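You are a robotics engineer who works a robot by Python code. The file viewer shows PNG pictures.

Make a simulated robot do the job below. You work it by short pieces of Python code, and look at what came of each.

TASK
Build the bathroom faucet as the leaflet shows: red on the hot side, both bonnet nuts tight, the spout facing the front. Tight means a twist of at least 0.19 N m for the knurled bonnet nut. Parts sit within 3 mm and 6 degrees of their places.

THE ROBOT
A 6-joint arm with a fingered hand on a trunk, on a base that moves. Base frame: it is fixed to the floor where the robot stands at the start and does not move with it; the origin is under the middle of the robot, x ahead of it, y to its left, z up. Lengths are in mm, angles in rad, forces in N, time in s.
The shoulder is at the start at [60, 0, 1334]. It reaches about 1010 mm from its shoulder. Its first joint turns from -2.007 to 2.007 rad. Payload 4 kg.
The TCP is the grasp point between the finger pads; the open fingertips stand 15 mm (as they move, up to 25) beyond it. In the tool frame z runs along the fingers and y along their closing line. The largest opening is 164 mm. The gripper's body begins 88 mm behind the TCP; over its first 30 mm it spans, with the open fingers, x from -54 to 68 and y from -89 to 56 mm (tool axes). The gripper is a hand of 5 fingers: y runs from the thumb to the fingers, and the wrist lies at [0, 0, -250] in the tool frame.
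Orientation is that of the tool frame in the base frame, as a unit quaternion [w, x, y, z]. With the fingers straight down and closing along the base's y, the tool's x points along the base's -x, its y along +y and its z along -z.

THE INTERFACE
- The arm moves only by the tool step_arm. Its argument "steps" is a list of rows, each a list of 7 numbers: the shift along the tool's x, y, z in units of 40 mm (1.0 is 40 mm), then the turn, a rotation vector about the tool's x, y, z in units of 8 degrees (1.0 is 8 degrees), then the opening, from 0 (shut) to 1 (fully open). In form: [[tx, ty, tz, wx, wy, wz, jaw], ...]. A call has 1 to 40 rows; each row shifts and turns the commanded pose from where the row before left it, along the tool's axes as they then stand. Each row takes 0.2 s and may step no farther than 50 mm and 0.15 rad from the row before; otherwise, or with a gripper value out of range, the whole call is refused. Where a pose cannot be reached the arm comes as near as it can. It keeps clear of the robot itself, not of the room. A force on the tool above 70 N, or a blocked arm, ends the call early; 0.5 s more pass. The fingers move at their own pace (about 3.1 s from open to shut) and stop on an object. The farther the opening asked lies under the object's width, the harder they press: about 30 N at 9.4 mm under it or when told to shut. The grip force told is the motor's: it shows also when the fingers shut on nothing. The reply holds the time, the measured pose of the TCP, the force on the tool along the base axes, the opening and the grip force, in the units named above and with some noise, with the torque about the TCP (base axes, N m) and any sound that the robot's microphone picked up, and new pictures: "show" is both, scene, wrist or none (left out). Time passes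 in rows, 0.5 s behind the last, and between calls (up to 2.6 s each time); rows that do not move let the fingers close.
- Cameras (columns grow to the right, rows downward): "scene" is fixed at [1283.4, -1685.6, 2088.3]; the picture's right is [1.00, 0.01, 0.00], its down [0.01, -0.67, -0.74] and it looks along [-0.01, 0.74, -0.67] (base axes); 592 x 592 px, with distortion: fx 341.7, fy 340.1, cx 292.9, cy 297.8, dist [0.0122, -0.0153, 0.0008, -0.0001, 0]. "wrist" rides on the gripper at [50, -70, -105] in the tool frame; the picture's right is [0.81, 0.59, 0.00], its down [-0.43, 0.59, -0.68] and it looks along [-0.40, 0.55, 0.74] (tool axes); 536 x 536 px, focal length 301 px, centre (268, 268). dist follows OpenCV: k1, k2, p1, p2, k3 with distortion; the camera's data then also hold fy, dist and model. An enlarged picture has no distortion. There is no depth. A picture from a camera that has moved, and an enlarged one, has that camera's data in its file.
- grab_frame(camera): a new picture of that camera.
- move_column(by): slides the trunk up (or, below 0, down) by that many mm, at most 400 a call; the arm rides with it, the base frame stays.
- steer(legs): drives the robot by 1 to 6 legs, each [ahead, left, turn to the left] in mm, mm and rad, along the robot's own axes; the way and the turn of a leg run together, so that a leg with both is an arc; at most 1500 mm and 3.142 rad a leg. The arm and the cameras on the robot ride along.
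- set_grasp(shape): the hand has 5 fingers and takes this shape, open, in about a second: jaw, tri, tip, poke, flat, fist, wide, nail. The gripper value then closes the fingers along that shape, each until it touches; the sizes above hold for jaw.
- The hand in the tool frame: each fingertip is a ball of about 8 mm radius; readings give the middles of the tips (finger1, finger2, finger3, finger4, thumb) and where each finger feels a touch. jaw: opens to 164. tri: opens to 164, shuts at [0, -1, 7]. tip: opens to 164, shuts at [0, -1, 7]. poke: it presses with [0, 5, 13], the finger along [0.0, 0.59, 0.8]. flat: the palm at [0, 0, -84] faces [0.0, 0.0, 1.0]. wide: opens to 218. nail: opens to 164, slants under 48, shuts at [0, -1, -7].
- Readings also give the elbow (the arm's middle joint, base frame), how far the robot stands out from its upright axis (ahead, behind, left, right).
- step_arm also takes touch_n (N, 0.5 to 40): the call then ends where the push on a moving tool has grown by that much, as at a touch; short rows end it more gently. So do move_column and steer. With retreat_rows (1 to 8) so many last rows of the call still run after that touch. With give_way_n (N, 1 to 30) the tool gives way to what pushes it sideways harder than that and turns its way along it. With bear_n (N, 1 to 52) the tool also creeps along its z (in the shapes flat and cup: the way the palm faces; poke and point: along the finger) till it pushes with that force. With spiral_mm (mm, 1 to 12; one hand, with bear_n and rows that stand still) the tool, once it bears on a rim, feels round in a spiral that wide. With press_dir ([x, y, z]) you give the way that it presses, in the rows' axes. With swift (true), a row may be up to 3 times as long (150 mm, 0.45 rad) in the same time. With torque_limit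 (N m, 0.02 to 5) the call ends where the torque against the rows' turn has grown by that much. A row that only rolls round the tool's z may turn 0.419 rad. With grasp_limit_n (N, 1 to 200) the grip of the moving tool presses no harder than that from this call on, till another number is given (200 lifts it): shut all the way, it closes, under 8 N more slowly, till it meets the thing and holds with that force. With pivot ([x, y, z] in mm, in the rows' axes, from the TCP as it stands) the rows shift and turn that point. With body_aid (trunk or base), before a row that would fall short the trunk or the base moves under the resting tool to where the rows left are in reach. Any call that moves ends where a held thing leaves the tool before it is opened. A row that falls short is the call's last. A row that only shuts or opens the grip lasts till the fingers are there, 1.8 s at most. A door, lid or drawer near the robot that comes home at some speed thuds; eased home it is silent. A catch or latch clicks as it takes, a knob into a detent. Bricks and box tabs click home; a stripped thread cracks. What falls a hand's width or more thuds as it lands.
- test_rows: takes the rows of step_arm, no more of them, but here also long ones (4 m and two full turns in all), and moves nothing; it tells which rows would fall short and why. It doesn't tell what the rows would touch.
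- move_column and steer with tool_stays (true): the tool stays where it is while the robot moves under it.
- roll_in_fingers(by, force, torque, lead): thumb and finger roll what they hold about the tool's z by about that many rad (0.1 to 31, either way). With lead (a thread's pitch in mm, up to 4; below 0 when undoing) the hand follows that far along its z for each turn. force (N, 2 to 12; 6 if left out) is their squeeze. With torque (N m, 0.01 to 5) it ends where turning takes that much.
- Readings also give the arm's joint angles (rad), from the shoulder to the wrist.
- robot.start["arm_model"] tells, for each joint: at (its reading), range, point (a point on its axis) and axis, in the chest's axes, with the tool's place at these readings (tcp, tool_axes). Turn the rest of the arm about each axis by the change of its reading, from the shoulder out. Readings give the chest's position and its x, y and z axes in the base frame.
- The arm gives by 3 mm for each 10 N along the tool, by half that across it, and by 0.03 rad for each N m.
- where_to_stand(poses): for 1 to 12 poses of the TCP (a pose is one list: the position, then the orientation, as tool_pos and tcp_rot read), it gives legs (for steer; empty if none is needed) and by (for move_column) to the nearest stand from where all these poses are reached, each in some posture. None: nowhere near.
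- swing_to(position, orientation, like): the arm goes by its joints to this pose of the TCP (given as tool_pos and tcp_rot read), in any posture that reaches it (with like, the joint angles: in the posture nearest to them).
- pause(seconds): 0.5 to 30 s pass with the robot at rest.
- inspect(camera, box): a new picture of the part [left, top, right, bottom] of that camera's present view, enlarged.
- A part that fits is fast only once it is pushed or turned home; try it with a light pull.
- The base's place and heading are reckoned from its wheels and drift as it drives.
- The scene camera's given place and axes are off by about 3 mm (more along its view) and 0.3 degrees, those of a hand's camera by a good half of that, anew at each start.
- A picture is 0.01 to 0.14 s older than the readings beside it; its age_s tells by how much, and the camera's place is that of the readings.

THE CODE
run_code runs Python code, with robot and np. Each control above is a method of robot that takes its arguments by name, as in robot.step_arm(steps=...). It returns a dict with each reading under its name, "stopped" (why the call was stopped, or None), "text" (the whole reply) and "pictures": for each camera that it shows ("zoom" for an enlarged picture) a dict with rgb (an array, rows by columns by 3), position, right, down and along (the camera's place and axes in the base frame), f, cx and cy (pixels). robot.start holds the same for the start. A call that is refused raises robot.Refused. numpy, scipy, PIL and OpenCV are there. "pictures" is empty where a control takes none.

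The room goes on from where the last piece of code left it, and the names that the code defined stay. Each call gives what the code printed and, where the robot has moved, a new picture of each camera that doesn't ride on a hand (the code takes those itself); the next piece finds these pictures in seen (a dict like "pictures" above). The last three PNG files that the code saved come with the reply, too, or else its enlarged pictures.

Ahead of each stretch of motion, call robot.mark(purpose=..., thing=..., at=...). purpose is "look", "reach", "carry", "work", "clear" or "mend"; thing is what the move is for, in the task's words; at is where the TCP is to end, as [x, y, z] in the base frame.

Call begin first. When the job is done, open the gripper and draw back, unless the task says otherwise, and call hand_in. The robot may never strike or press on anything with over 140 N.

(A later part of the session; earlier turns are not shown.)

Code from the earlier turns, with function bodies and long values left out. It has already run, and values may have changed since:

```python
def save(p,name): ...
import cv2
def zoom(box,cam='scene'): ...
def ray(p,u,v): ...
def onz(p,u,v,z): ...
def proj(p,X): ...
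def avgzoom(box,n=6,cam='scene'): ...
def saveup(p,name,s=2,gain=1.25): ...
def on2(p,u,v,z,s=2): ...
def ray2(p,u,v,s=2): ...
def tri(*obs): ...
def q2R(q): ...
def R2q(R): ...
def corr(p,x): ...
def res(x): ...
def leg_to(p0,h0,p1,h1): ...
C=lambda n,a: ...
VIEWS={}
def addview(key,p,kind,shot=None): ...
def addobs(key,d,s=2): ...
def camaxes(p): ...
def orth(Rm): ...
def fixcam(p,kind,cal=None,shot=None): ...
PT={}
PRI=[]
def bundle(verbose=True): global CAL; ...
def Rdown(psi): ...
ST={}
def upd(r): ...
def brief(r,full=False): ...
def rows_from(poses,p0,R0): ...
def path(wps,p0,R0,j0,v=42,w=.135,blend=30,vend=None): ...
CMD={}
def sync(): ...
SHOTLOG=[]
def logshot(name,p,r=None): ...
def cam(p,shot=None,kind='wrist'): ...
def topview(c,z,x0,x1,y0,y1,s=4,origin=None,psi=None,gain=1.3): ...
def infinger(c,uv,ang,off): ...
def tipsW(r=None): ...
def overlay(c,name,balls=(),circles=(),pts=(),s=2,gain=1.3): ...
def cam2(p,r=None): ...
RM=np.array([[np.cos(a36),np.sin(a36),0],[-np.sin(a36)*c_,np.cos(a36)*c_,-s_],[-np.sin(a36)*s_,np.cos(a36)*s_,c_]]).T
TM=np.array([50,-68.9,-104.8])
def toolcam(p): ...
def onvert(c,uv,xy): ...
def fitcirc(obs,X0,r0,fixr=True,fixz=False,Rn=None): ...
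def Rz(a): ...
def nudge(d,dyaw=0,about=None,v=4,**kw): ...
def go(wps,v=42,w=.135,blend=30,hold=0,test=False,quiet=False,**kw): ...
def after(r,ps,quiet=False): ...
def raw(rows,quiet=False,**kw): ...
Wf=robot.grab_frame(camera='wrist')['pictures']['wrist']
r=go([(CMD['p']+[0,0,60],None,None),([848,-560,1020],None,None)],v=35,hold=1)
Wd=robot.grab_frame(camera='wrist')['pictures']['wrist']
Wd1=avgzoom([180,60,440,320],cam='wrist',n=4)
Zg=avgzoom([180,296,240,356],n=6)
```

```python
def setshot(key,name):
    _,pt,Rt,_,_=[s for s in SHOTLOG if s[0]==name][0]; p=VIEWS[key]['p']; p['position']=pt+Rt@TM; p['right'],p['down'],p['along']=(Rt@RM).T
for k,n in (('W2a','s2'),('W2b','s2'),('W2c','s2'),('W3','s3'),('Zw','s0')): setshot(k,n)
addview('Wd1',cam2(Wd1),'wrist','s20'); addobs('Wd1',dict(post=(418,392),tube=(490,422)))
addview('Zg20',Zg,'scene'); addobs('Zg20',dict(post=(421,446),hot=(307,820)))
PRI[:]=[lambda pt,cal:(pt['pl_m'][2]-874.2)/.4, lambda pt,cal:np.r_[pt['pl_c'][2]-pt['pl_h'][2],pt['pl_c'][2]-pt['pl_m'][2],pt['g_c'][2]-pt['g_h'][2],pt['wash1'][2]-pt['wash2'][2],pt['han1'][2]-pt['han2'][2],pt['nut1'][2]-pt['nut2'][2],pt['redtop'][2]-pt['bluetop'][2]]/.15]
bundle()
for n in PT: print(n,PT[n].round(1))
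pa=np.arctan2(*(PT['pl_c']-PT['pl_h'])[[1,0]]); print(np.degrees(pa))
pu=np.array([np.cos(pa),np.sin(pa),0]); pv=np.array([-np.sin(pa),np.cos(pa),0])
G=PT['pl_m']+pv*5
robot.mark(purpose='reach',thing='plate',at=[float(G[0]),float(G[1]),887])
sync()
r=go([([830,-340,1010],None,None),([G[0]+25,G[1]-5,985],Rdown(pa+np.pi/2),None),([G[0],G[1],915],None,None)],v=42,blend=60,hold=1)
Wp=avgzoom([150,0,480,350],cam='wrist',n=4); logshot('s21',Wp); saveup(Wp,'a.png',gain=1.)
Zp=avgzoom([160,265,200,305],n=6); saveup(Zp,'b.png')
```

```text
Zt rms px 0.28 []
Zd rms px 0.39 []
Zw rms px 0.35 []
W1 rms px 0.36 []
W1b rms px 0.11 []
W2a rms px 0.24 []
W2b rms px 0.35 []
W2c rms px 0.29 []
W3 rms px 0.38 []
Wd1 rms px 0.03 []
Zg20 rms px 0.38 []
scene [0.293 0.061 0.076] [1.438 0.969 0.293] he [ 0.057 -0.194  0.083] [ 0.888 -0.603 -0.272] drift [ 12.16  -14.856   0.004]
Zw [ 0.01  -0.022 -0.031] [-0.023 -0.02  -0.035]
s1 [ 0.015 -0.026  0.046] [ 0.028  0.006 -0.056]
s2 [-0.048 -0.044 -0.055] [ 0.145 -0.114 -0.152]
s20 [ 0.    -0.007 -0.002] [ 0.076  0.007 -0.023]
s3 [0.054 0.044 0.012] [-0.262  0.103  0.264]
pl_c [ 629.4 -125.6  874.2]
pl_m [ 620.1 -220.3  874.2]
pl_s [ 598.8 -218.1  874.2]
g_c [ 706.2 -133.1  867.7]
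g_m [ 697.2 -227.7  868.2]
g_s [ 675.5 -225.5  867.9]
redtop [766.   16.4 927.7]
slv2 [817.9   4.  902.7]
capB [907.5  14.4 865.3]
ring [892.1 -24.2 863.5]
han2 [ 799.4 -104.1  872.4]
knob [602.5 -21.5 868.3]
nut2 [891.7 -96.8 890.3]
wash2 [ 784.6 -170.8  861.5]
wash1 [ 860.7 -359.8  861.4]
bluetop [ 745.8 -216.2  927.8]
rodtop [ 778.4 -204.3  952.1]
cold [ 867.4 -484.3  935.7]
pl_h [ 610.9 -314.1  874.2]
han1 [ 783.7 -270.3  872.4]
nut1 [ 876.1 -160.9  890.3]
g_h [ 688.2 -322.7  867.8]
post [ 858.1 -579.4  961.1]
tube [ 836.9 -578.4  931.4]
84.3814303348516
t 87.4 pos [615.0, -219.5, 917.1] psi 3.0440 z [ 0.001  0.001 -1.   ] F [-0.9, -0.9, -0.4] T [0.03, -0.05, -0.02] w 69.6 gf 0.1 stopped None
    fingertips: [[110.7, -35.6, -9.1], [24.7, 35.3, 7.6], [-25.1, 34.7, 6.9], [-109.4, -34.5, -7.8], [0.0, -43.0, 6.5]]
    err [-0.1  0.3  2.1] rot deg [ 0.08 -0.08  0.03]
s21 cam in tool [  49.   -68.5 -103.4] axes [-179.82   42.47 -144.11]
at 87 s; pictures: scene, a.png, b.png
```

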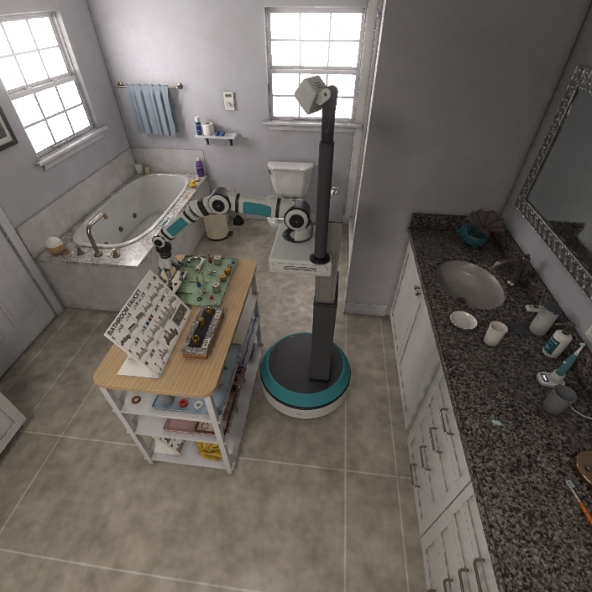

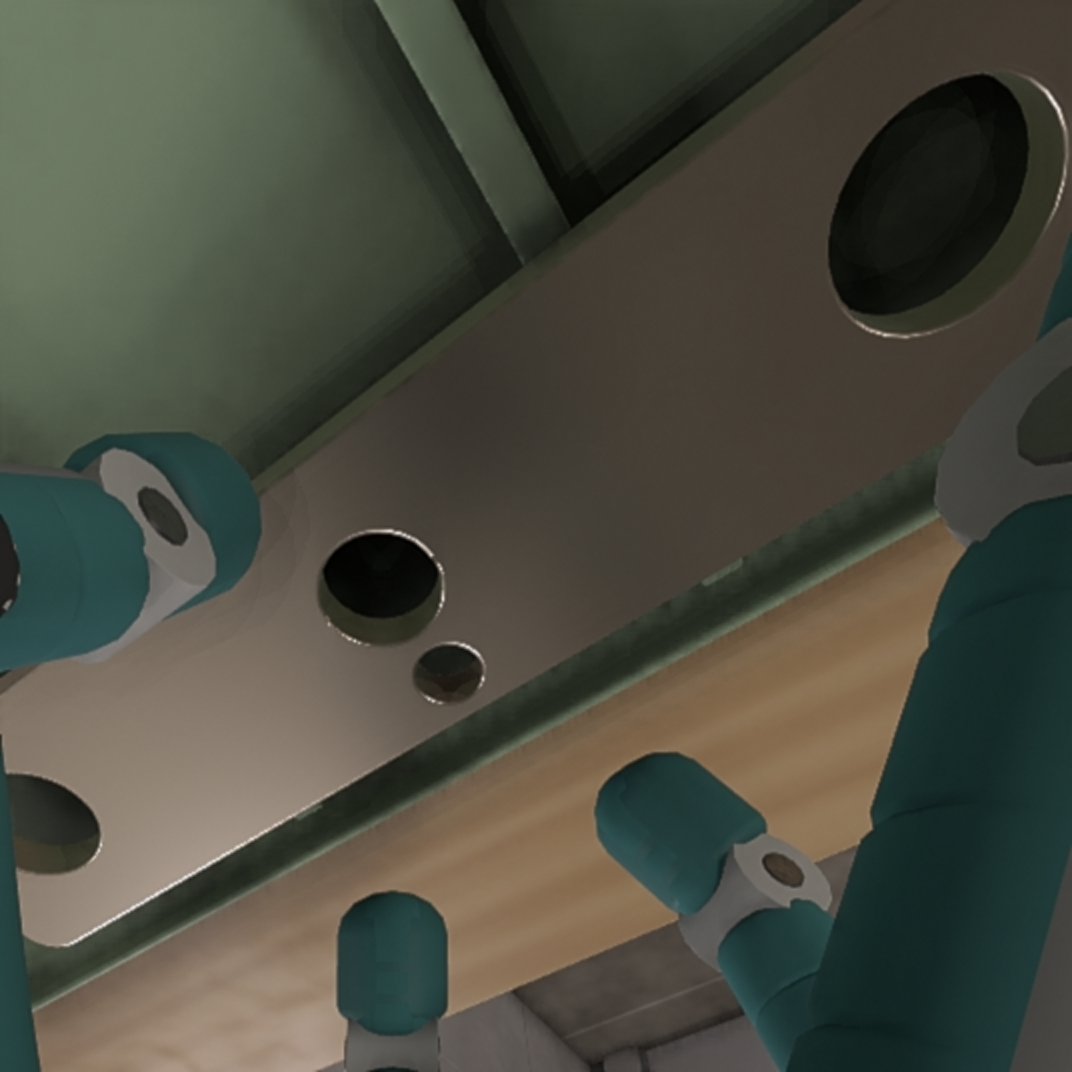

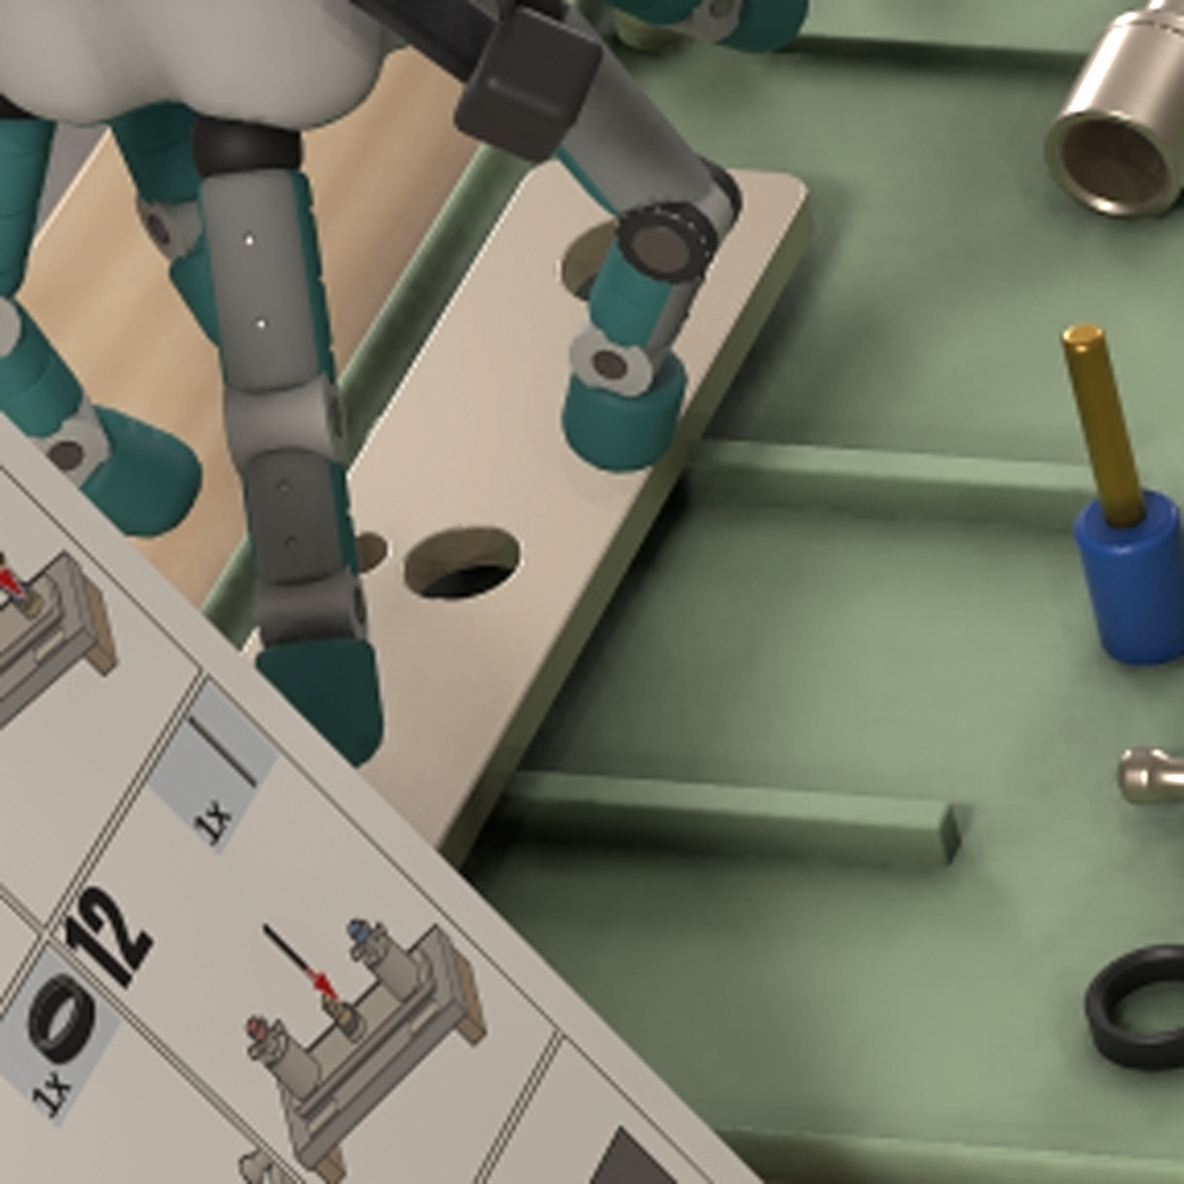

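```python
cw=cam(cam2(Wp))
pm=on2(cw,381.5,587.5,874.2); ph=on2(cw,948,204,874.2); ps_=on2(cw,449,673,874.2); print(pm,ph,ps_,np.linalg.norm(pm-ph),np.degrees(np.arctan2(*(pm-ph)[[1,0]])))
print(tri((cw,381.5,587.5),(cam(Zp,kind='scene'),462,563)))
G=(pm+PT['pl_m'])/2+pv*4
r=go([([G[0],G[1],895],Rdown(pa+np.pi/2),66),([G[0],G[1],884.8],None,None)],v=7,blend=3,touch_n=4)
r=raw([(None,None,0)]*8,grasp_limit_n=12)
W5=robot.grab_frame(camera='wrist')['pictures']['wrist']; saveup(W5,'a.png',gain=1.)
```

```text
[ 620.683 -222.306  874.2  ] [ 612.099 -317.229  874.2  ] [ 599.005 -219.865  874.2  ] 95.31063145282391 84.8328429978247
(array([ 621.347, -222.825,  875.619]), [0.1, 0.1])
t 89.2 pos [616.2, -219.7, 885.3] psi 3.0440 z [ 0.  0. -1.] F [-0.3, -0.2, -0.2] T [0.04, -0.01, -0.01] w 67.5 gf 0.0 stopped None
    fingertips: [[113.2, -36.2, -10.9], [24.8, 33.0, 7.1], [-23.1, 32.5, 7.0], [-112.5, -36.5, -9.8], [-0.9, -40.7, 6.0]]
    err [-0.2  1.2  0.5] rot deg [0.   0.   0.03]
t 91.7 pos [617.0, -219.9, 887.1] psi 3.0425 z [ 0.004 -0.002 -1.   ] F [1.1, 0.2, 3.4] T [0.0, -0.16, 0.06] w 50.1 gf 12.1 stopped None
    mean force: [0.83, -0.16, 2.73]
    fingertips: [[93.0, -30.8, 3.4], [19.0, 31.0, 5.8], [-19.6, 30.2, 5.8], [-94.0, -30.1, 3.6], [0.6, -29.4, 6.8]]
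    touch: [-, [23.0, 27.1, 15.1], [-22.9, 27.4, 15.1], -, [1.2, -30.0, 15.1]]
    err [0.6 1.  2.3] rot deg [-0.09 -0.24 -0.06]
at 92 s; pictures: scene, a.png
```

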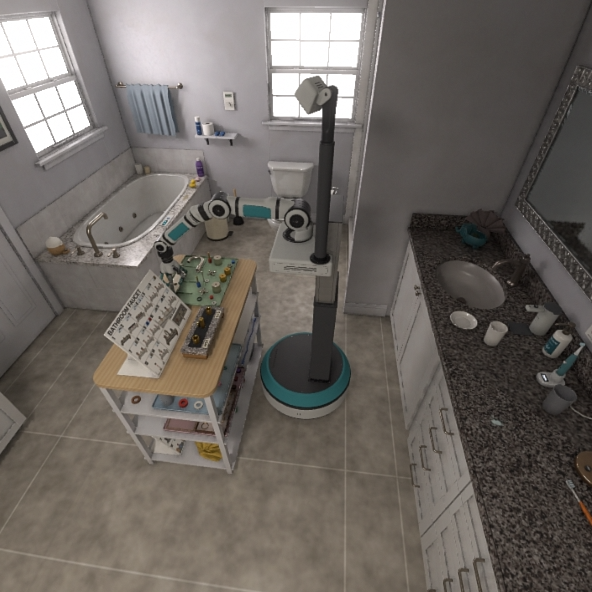

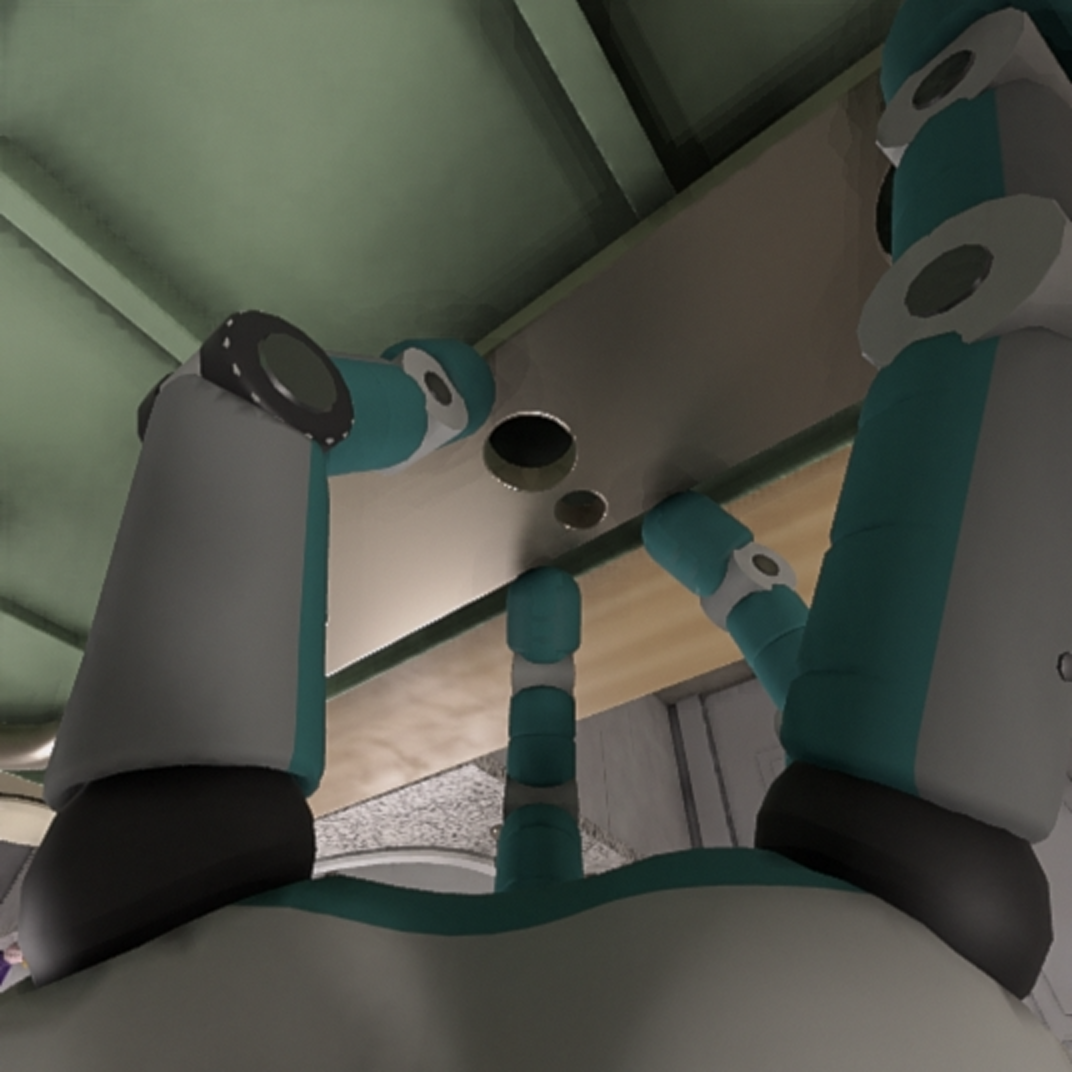

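```python
robot.mark(purpose='carry',thing='plate',at=[854,-579,926])
r=go([(CMD['p']+[0,0,24],None,None)],v=7,hold=3)
Wp=avgzoom([200,170,330,300],cam='wrist',n=4); saveup(Wp,'a.png',gain=1.); logshot('s22',Wp)
Zp=avgzoom([160,262,200,302],n=6); saveup(Zp,'b.png')
```

```text
t 93.7 pos [616.3, -220.0, 910.7] psi 3.0425 z [ 0.  0. -1.] F [-0.4, 0.0, -2.3] T [0.01, -0.02, 0.01] w 49.4 gf 12.2 stopped None
    mean force: [0.11, -0.02, -3.26]
    fingertips: [[90.4, -28.0, 5.6], [18.7, 31.5, 5.8], [-18.7, 31.2, 5.5], [-92.8, -30.2, 4.7], [0.6, -29.4, 6.8]]
    touch: [-, [21.8, 27.5, 14.8], [-22.6, 26.8, 14.3], -, [0.3, -30.2, 16.5]]
    err [-0.1  0.9  1.9] rot deg [ 0.    0.   -0.06]
s22 cam in tool [  50.2  -68.3 -105. ] axes [-179.9    42.66 -144.07]
at 94 s; pictures: scene, a.png, b.png
```

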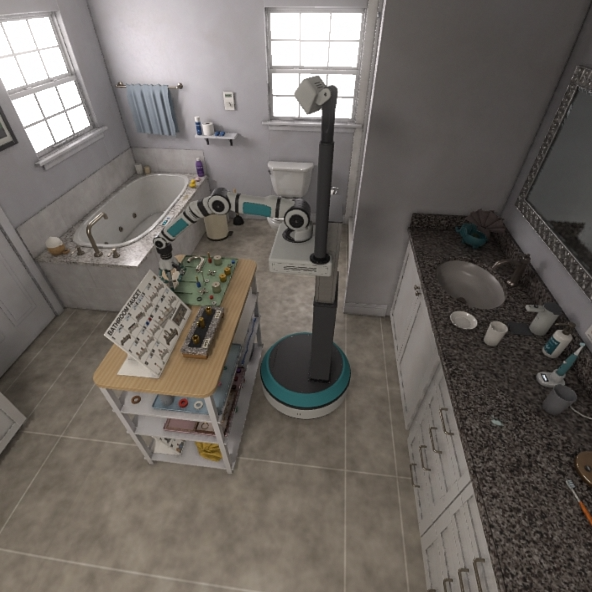

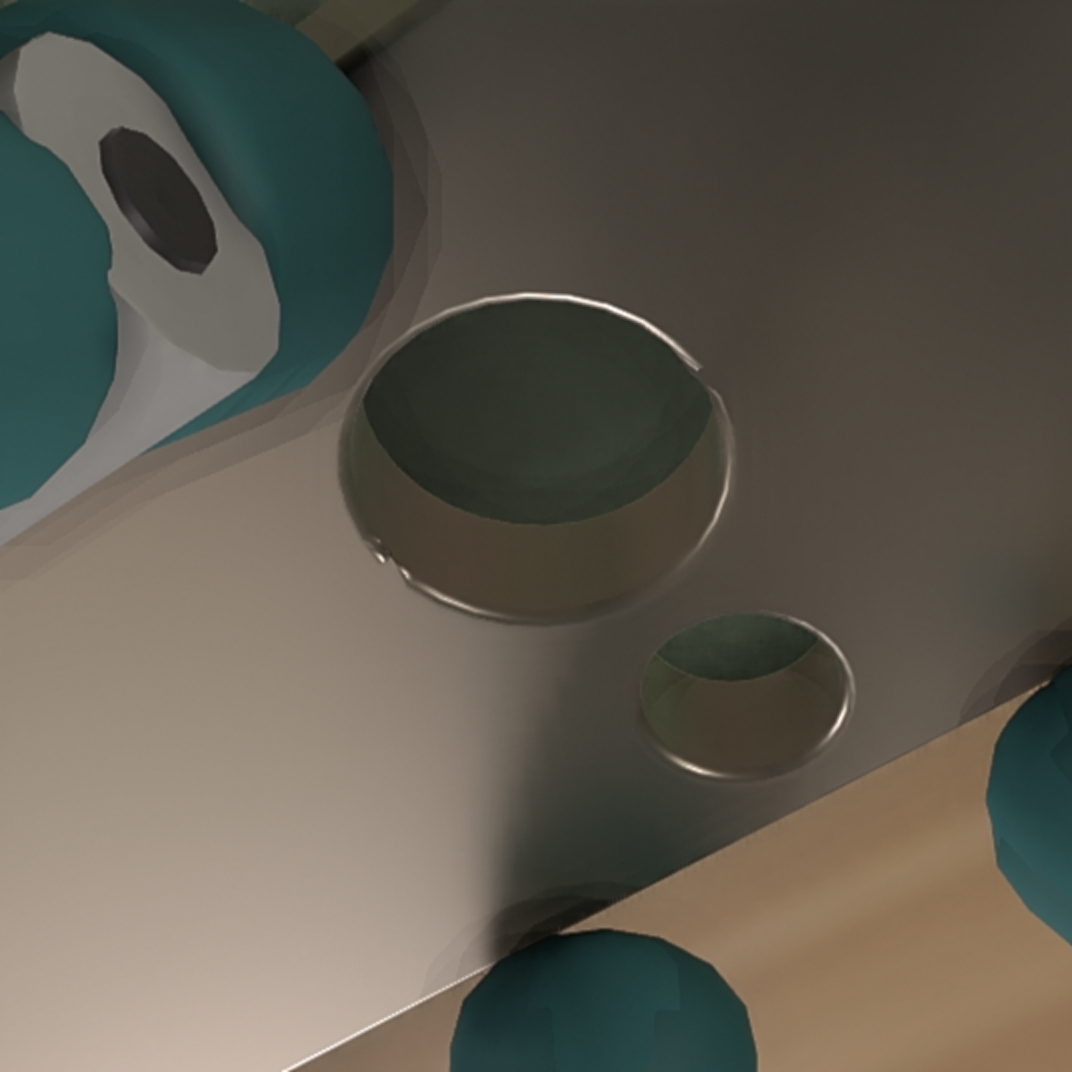

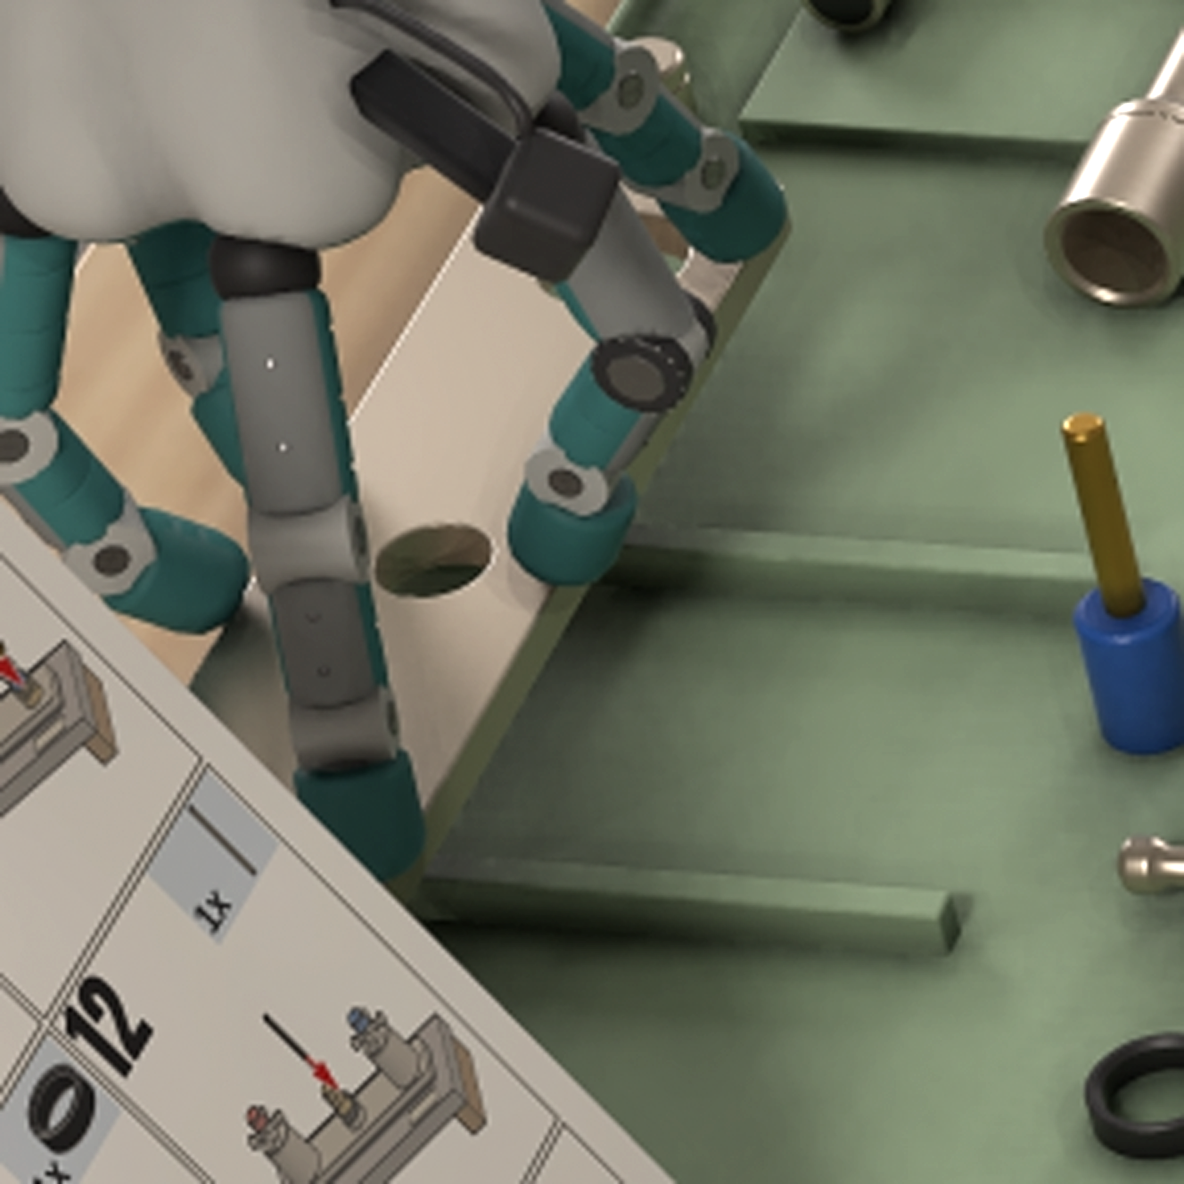

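```python
def shift(a,b,box):
    x0,y0,x1,y1=box; A=cv2.cvtColor(a['rgb'],cv2.COLOR_RGB2GRAY).astype(np.float32); B=cv2.cvtColor(b['rgb'],cv2.COLOR_RGB2GRAY).astype(np.float32)
    M=np.eye(2,3,dtype=np.float32); mask=np.zeros(A.shape,np.uint8); mask[y0:y1,x0:x1]=1
    cc,M=cv2.findTransformECC(A,B,M,cv2.MOTION_TRANSLATION,(3,100,1e-5),mask,5); return M[:,2],cc
r=upd(robot.pause(seconds=1.0)); brief(r)
Wp2=avgzoom([200,170,330,300],cam='wrist',n=4); print(shift(Wp,Wp2,(165,135,440,400)), 'px; px per mm',Wp['f']/145)
cw=cam(cam2(Wp2)); cs=cam(Zp,kind='scene')
H1=fitcirc([(cw,'c',(537,459)),(cs,'c',(433,560))],ST['p']-[-5,0,13],11.1); print(H1,ST['R'].T@(H1[0]-ST['p']))
```

```text
t 94.7 pos [616.3, -220.0, 910.6] psi 3.0425 z [ 0.  0. -1.] F [0.0, -0.2, -3.3] T [-0.02, 0.01, 0.02] w 49.4 gf 11.7 stopped None
    mean force: [-0.03, -0.16, -3.54]
    fingertips: [[90.4, -28.0, 5.6], [18.7, 31.5, 5.8], [-18.7, 31.2, 5.5], [-92.8, -30.2, 4.7], [0.6, -29.4, 6.8]]
    touch: [-, [21.7, 27.0, 14.9], [-21.8, 27.2, 15.2], -, [-0.3, -30.1, 15.9]]
(array([ 0.005, -0.001], dtype=float32), 0.9999237661423971) px; px per mm 8.566206896551723
(array([ 620.205, -221.999,  897.584]), 11.1, 1.18) [ 1.603 -4.083 13.016]
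at 95 s; pictures: scene, 436_zoom.png, 437_zoom.png, 438_zoom.png
```

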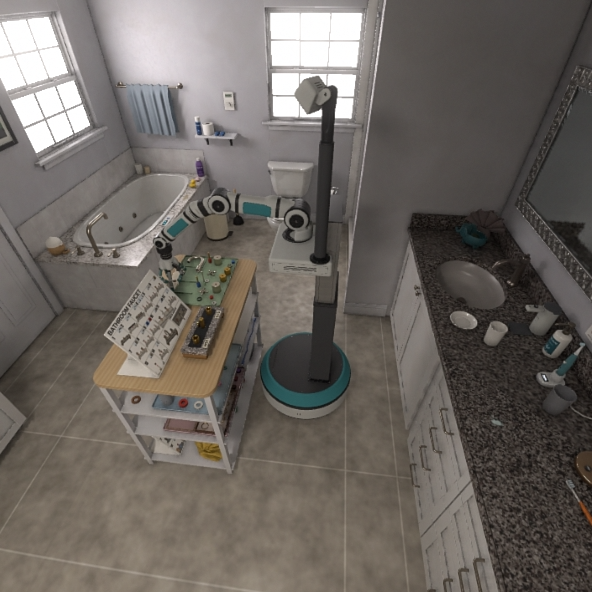

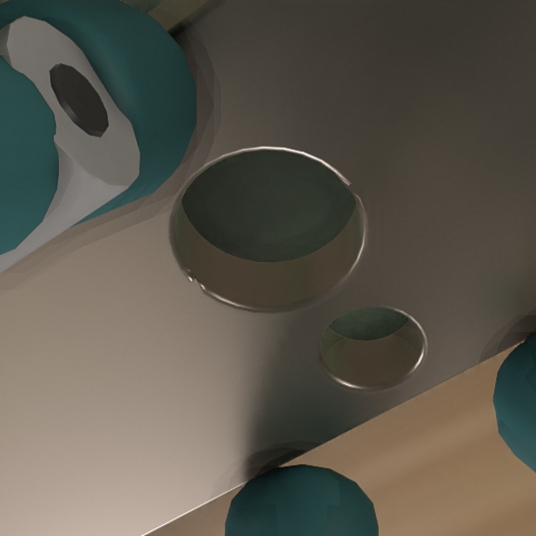

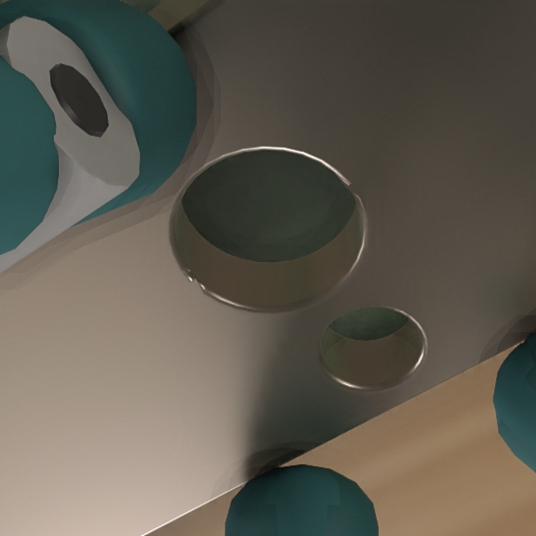

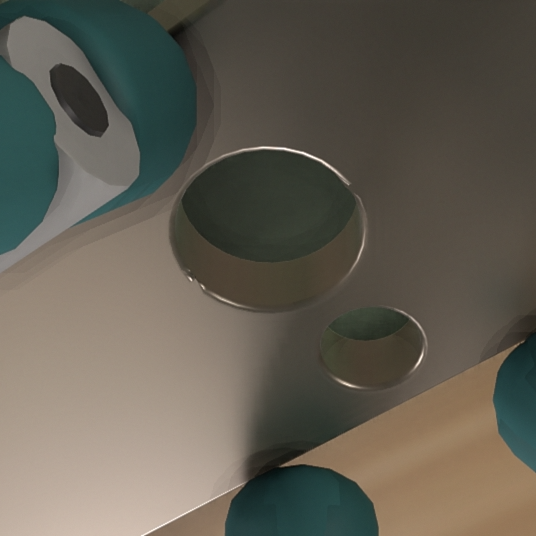

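```python
gin=np.array([1.6,-4.1,13.0]); POST=np.array([858.3,-579.8,961.2]); DA=np.radians(84.15)
Rg=Rdown(DA+np.pi/2-np.radians(.1)); T_=np.r_[POST[:2],0]-Rg@gin; T_[2]=987
r=go([(np.r_[CMD['p'][:2]+[15,0],1002],None,None),([840,-325,1004],Rg,None),([T_[0],T_[1]+25,1000],None,None),(T_,None,None)],v=24,blend=45,hold=2)
Wg=avgzoom([220,180,320,280],cam='wrist',n=5); cw=cam(cam2(Wg)); saveup(Wg,'a.png',gain=1.3)
Zg=avgzoom([184,310,214,344],n=8); cs=cam(Zg,kind='scene'); saveup(Zg,'b.png',gain=1.3)
```

```text
t 100.4 pos [853.9, -577.9, 988.3] psi 3.0340 z [ 0.009  0.002 -1.   ] F [-0.8, -0.2, -2.8] T [-0.02, -0.02, 0.0] w 49.1 gf 11.7 stopped None
    mean force: [0.15, -0.36, -3.87]
    fingertips: [[90.4, -28.0, 5.6], [18.7, 31.5, 5.8], [-18.7, 31.2, 5.5], [-92.8, -30.2, 4.7], [0.6, -29.4, 6.8]]
    touch: [-, [22.2, 26.7, 15.1], [-20.7, 26.2, 15.4], -, [1.1, -30.6, 16.1]]
    err [-0.5 -0.1  1.3] rot deg [ 0.14 -0.49 -0.21]
at 100 s; pictures: scene, a.png, b.png
```

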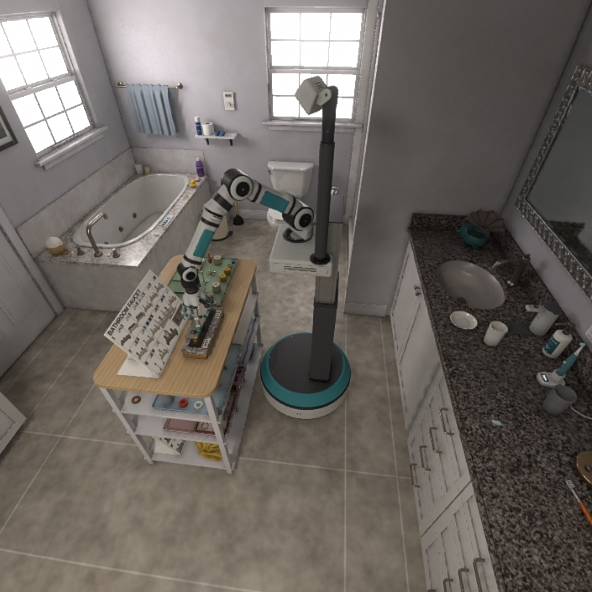

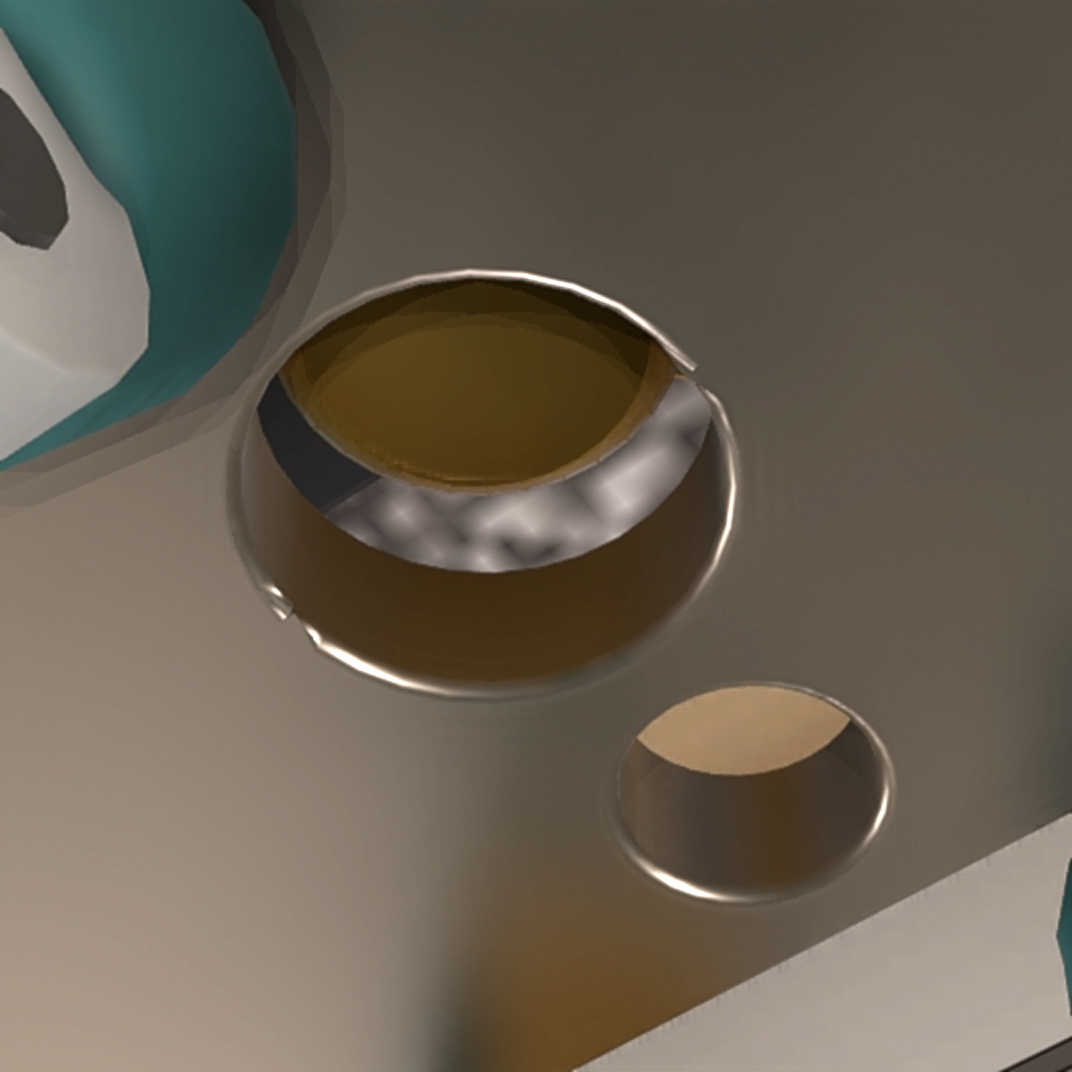

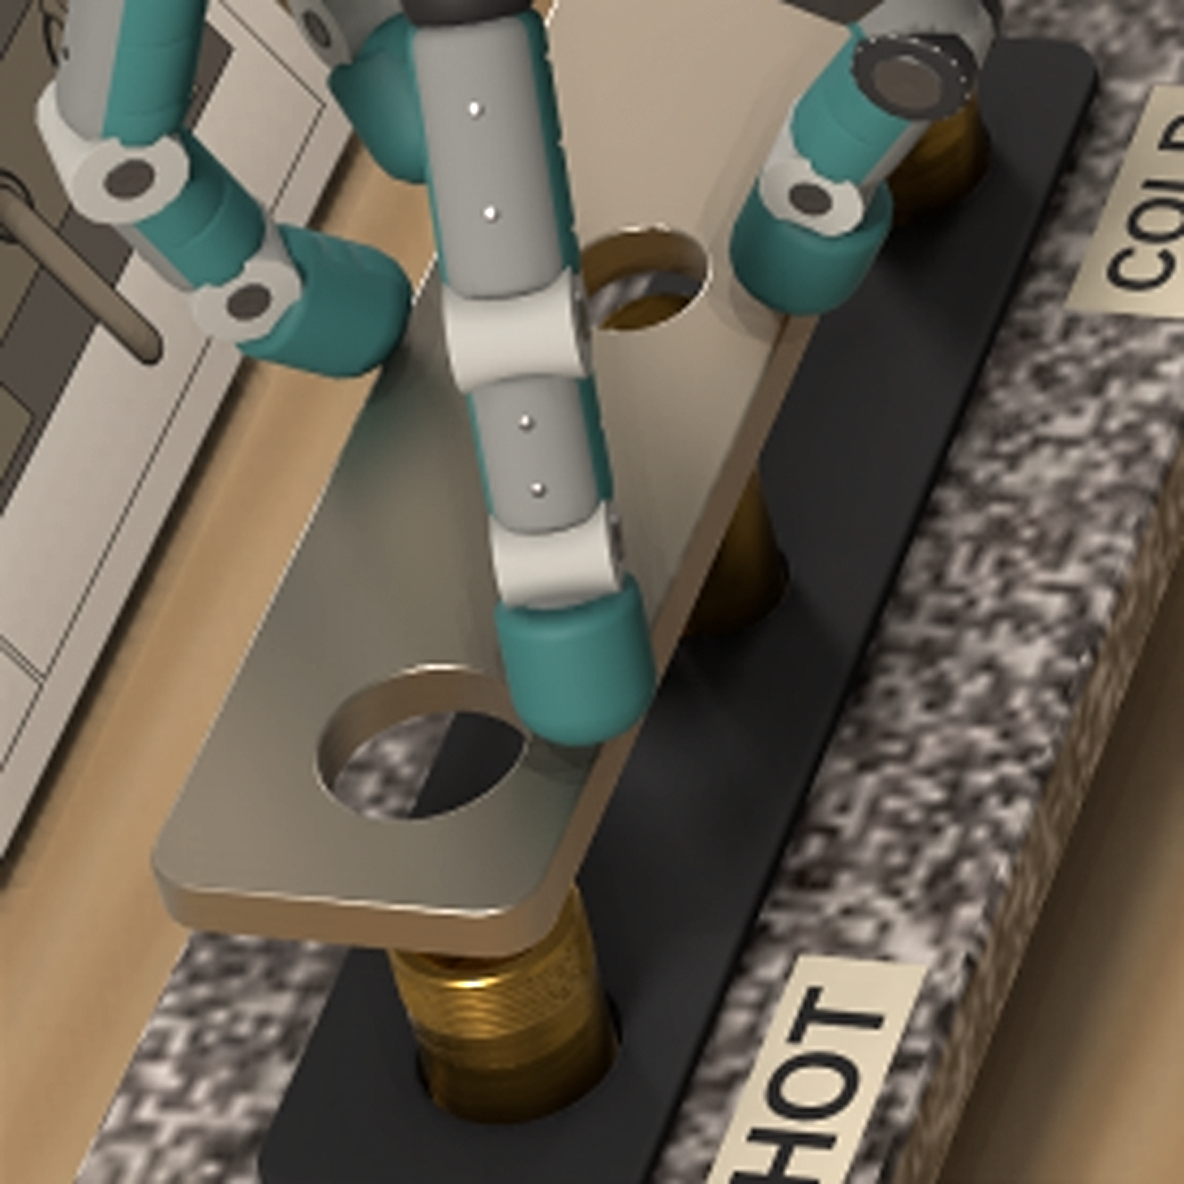

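```python
H1=fitcirc([(cw,'c',(484,484)),(cs,'c',(637,279))],POST+[0,0,14],11.2); print('hole',H1)
P1=fitcirc([(cw,'e',[(280,375),(330,440),(400,478),(480,492),(570,475),(630,435),(678,378)]),(cs,'c',(656,333))],POST,9.6); print('post',P1)
def ondist(c,uv,X,L,near=True):
    o,d=ray2(c,*uv); b=(o-X)@d; disc=b*b-((o-X)@(o-X)-L*L); return o+d*(-b+(-1 if near else 1)*np.sqrt(disc))
H2=ondist(cs,(424,742),H1[0],95); print(H2,np.degrees(np.arctan2(*(H1[0]-H2)[[1,0]])))
hp=ondist(cs,(485,912),np.r_[P1[0][:2],935.7],95); print(hp,np.degrees(np.arctan2(*(P1[0]-hp)[[1,0]])))
sm=on2(cw,752,793,H1[0][2]); print(sm-H1[0])
print(P1[0]-H1[0])
```

```text
hole (array([ 856.246, -578.466,  971.882]), 11.2, 0.01)
post (array([ 858.379, -579.874,  961.574]), 9.6, 1.54)
[ 845.912 -672.901  971.442] 83.75485910983788
[ 848.423 -674.347  936.55 ] 83.98357171863059
[-21.561   2.131   0.   ]
[  2.133  -1.408 -10.309]
at 100 s; pictures: none, as the robot has not moved
```

```python
p=CMD['p']+[1.3,-.7,-1.5]; Rn=Rz(np.radians(.4))@CMD['R']
r=go([(p,Rn,None),(p+[0,0,-22],None,None)],v=4,blend=.5,touch_n=3)
Zg=avgzoom([184,310,214,344],n=6); Wf=robot.grab_frame(camera='wrist')['pictures']['wrist']
saveup(Wf,'a.png',gain=1.2);saveup(Zg,'b.png',gain=1.3)
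```

```text
t 102.5 pos [855.7, -577.8, 964.2] psi 3.0440 z [-0.001  0.004 -1.   ] F [-0.3, 0.3, -2.9] T [0.0, -0.01, 0.01] w 49.1 gf 11.6 stopped None
    fingertips: [[90.4, -28.0, 5.6], [18.7, 31.5, 5.8], [-18.7, 31.2, 5.5], [-92.8, -30.2, 4.7], [0.6, -29.4, 6.8]]
    touch: [-, [22.1, 26.7, 14.0], [-21.1, 26.5, 14.6], -, [1.5, -31.0, 15.8]]
    err [0.  0.7 0.7] rot deg [ 0.25  0.07 -0.04]
at 103 s; pictures: scene, a.png, b.png
```

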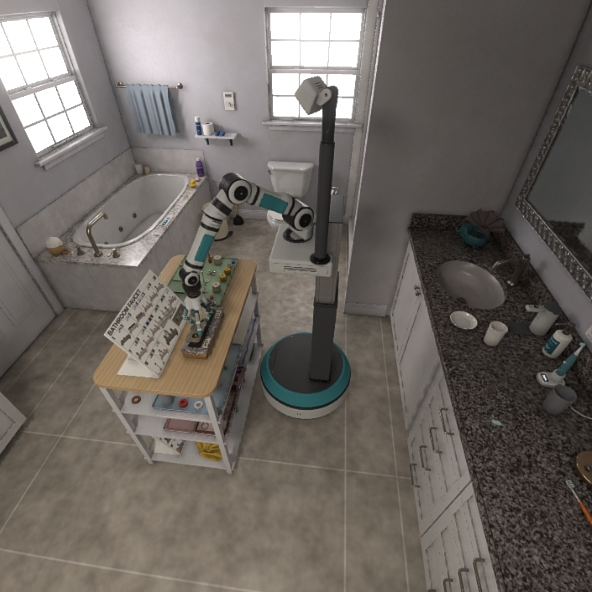

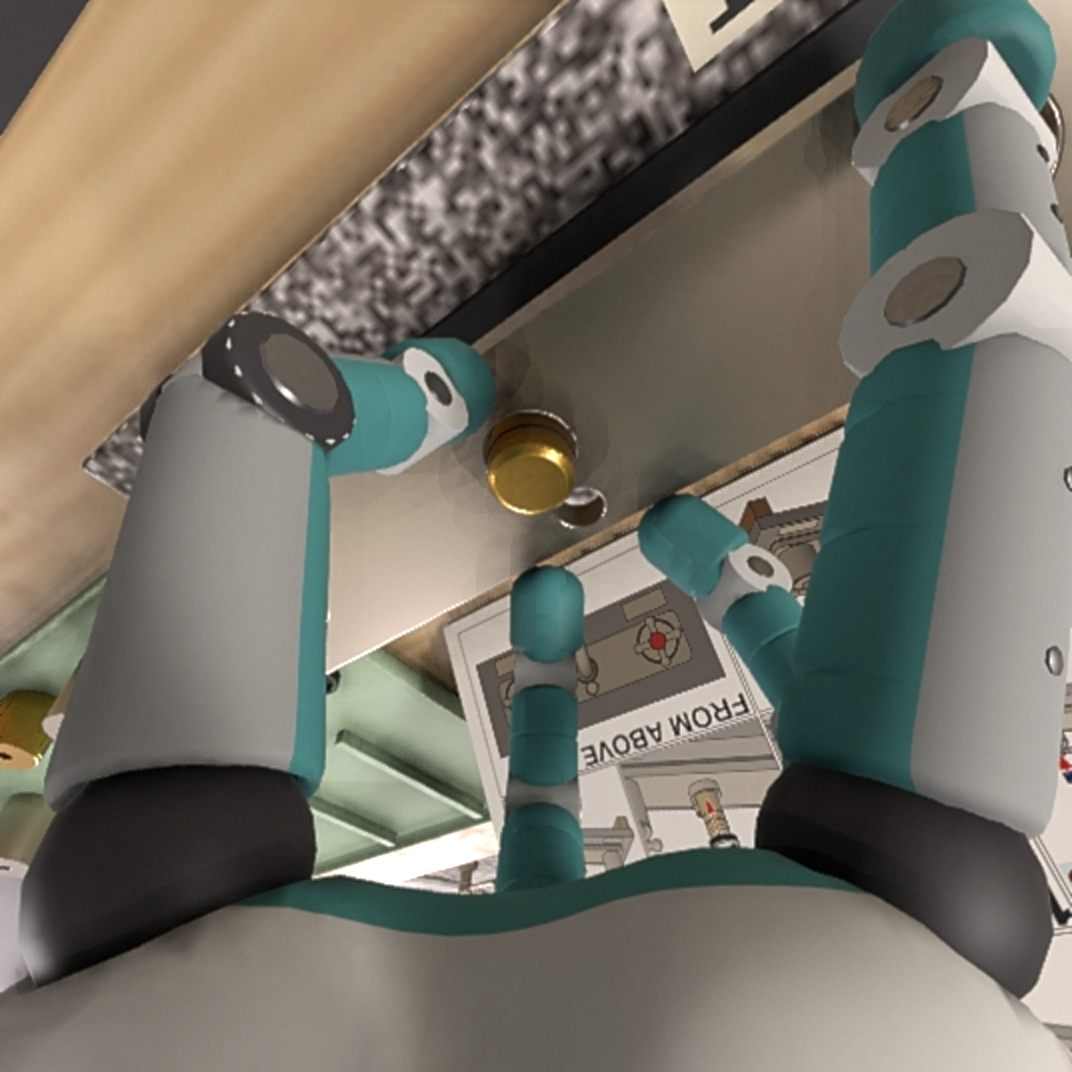

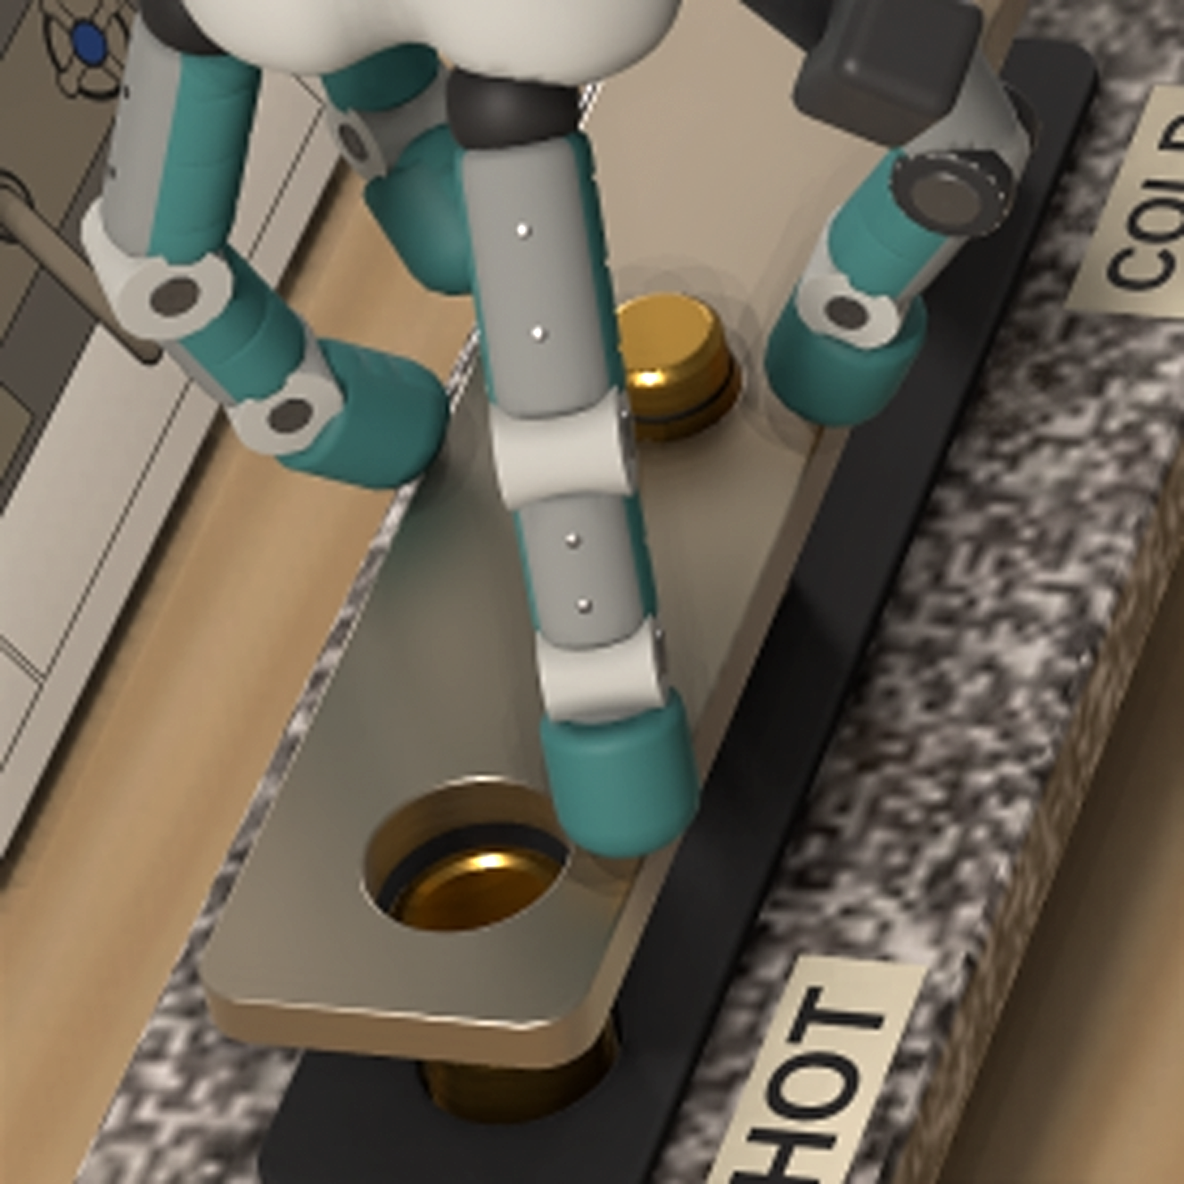

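```python
r=go([(np.r_[CMD['p'][:2],921],None,None)],v=5,touch_n=4.5)
Zg=avgzoom([182,300,232,350],n=6); Wf=robot.grab_frame(camera='wrist')['pictures']['wrist']
saveup(Wf,'a.png',gain=1.2);saveup(Zg,'b.png',gain=1.3)
```

```text
t 105.0 pos [854.5, -577.5, 930.0] psi 3.0440 z [-0.001  0.004 -1.   ] F [-0.3, 0.4, -1.8] T [-0.01, -0.07, 0.01] w 49.1 gf 12.0 stopped stopped in row 10: the force on the tool changed by as much as was asked; the commanded pose now lies on the row's line, as far along as the tool got
    fingertips: [[90.4, -28.0, 5.6], [18.7, 31.5, 5.8], [-18.1, 30.9, 6.0], [-92.8, -30.2, 4.7], [0.6, -29.4, 6.8]]
    touch: [-, [22.3, 26.7, 14.5], [-20.8, 28.4, 15.4], -, [1.3, -30.7, 16.1]]
    stopped in row 10: the force on the tool changed by as much as was asked; the commanded pose now lies on the row's line, as far along as the tool got
    err [-1.2  1.   0. ] rot deg [ 0.25  0.07 -0.04]
at 105 s; pictures: scene, a.png, b.png
```

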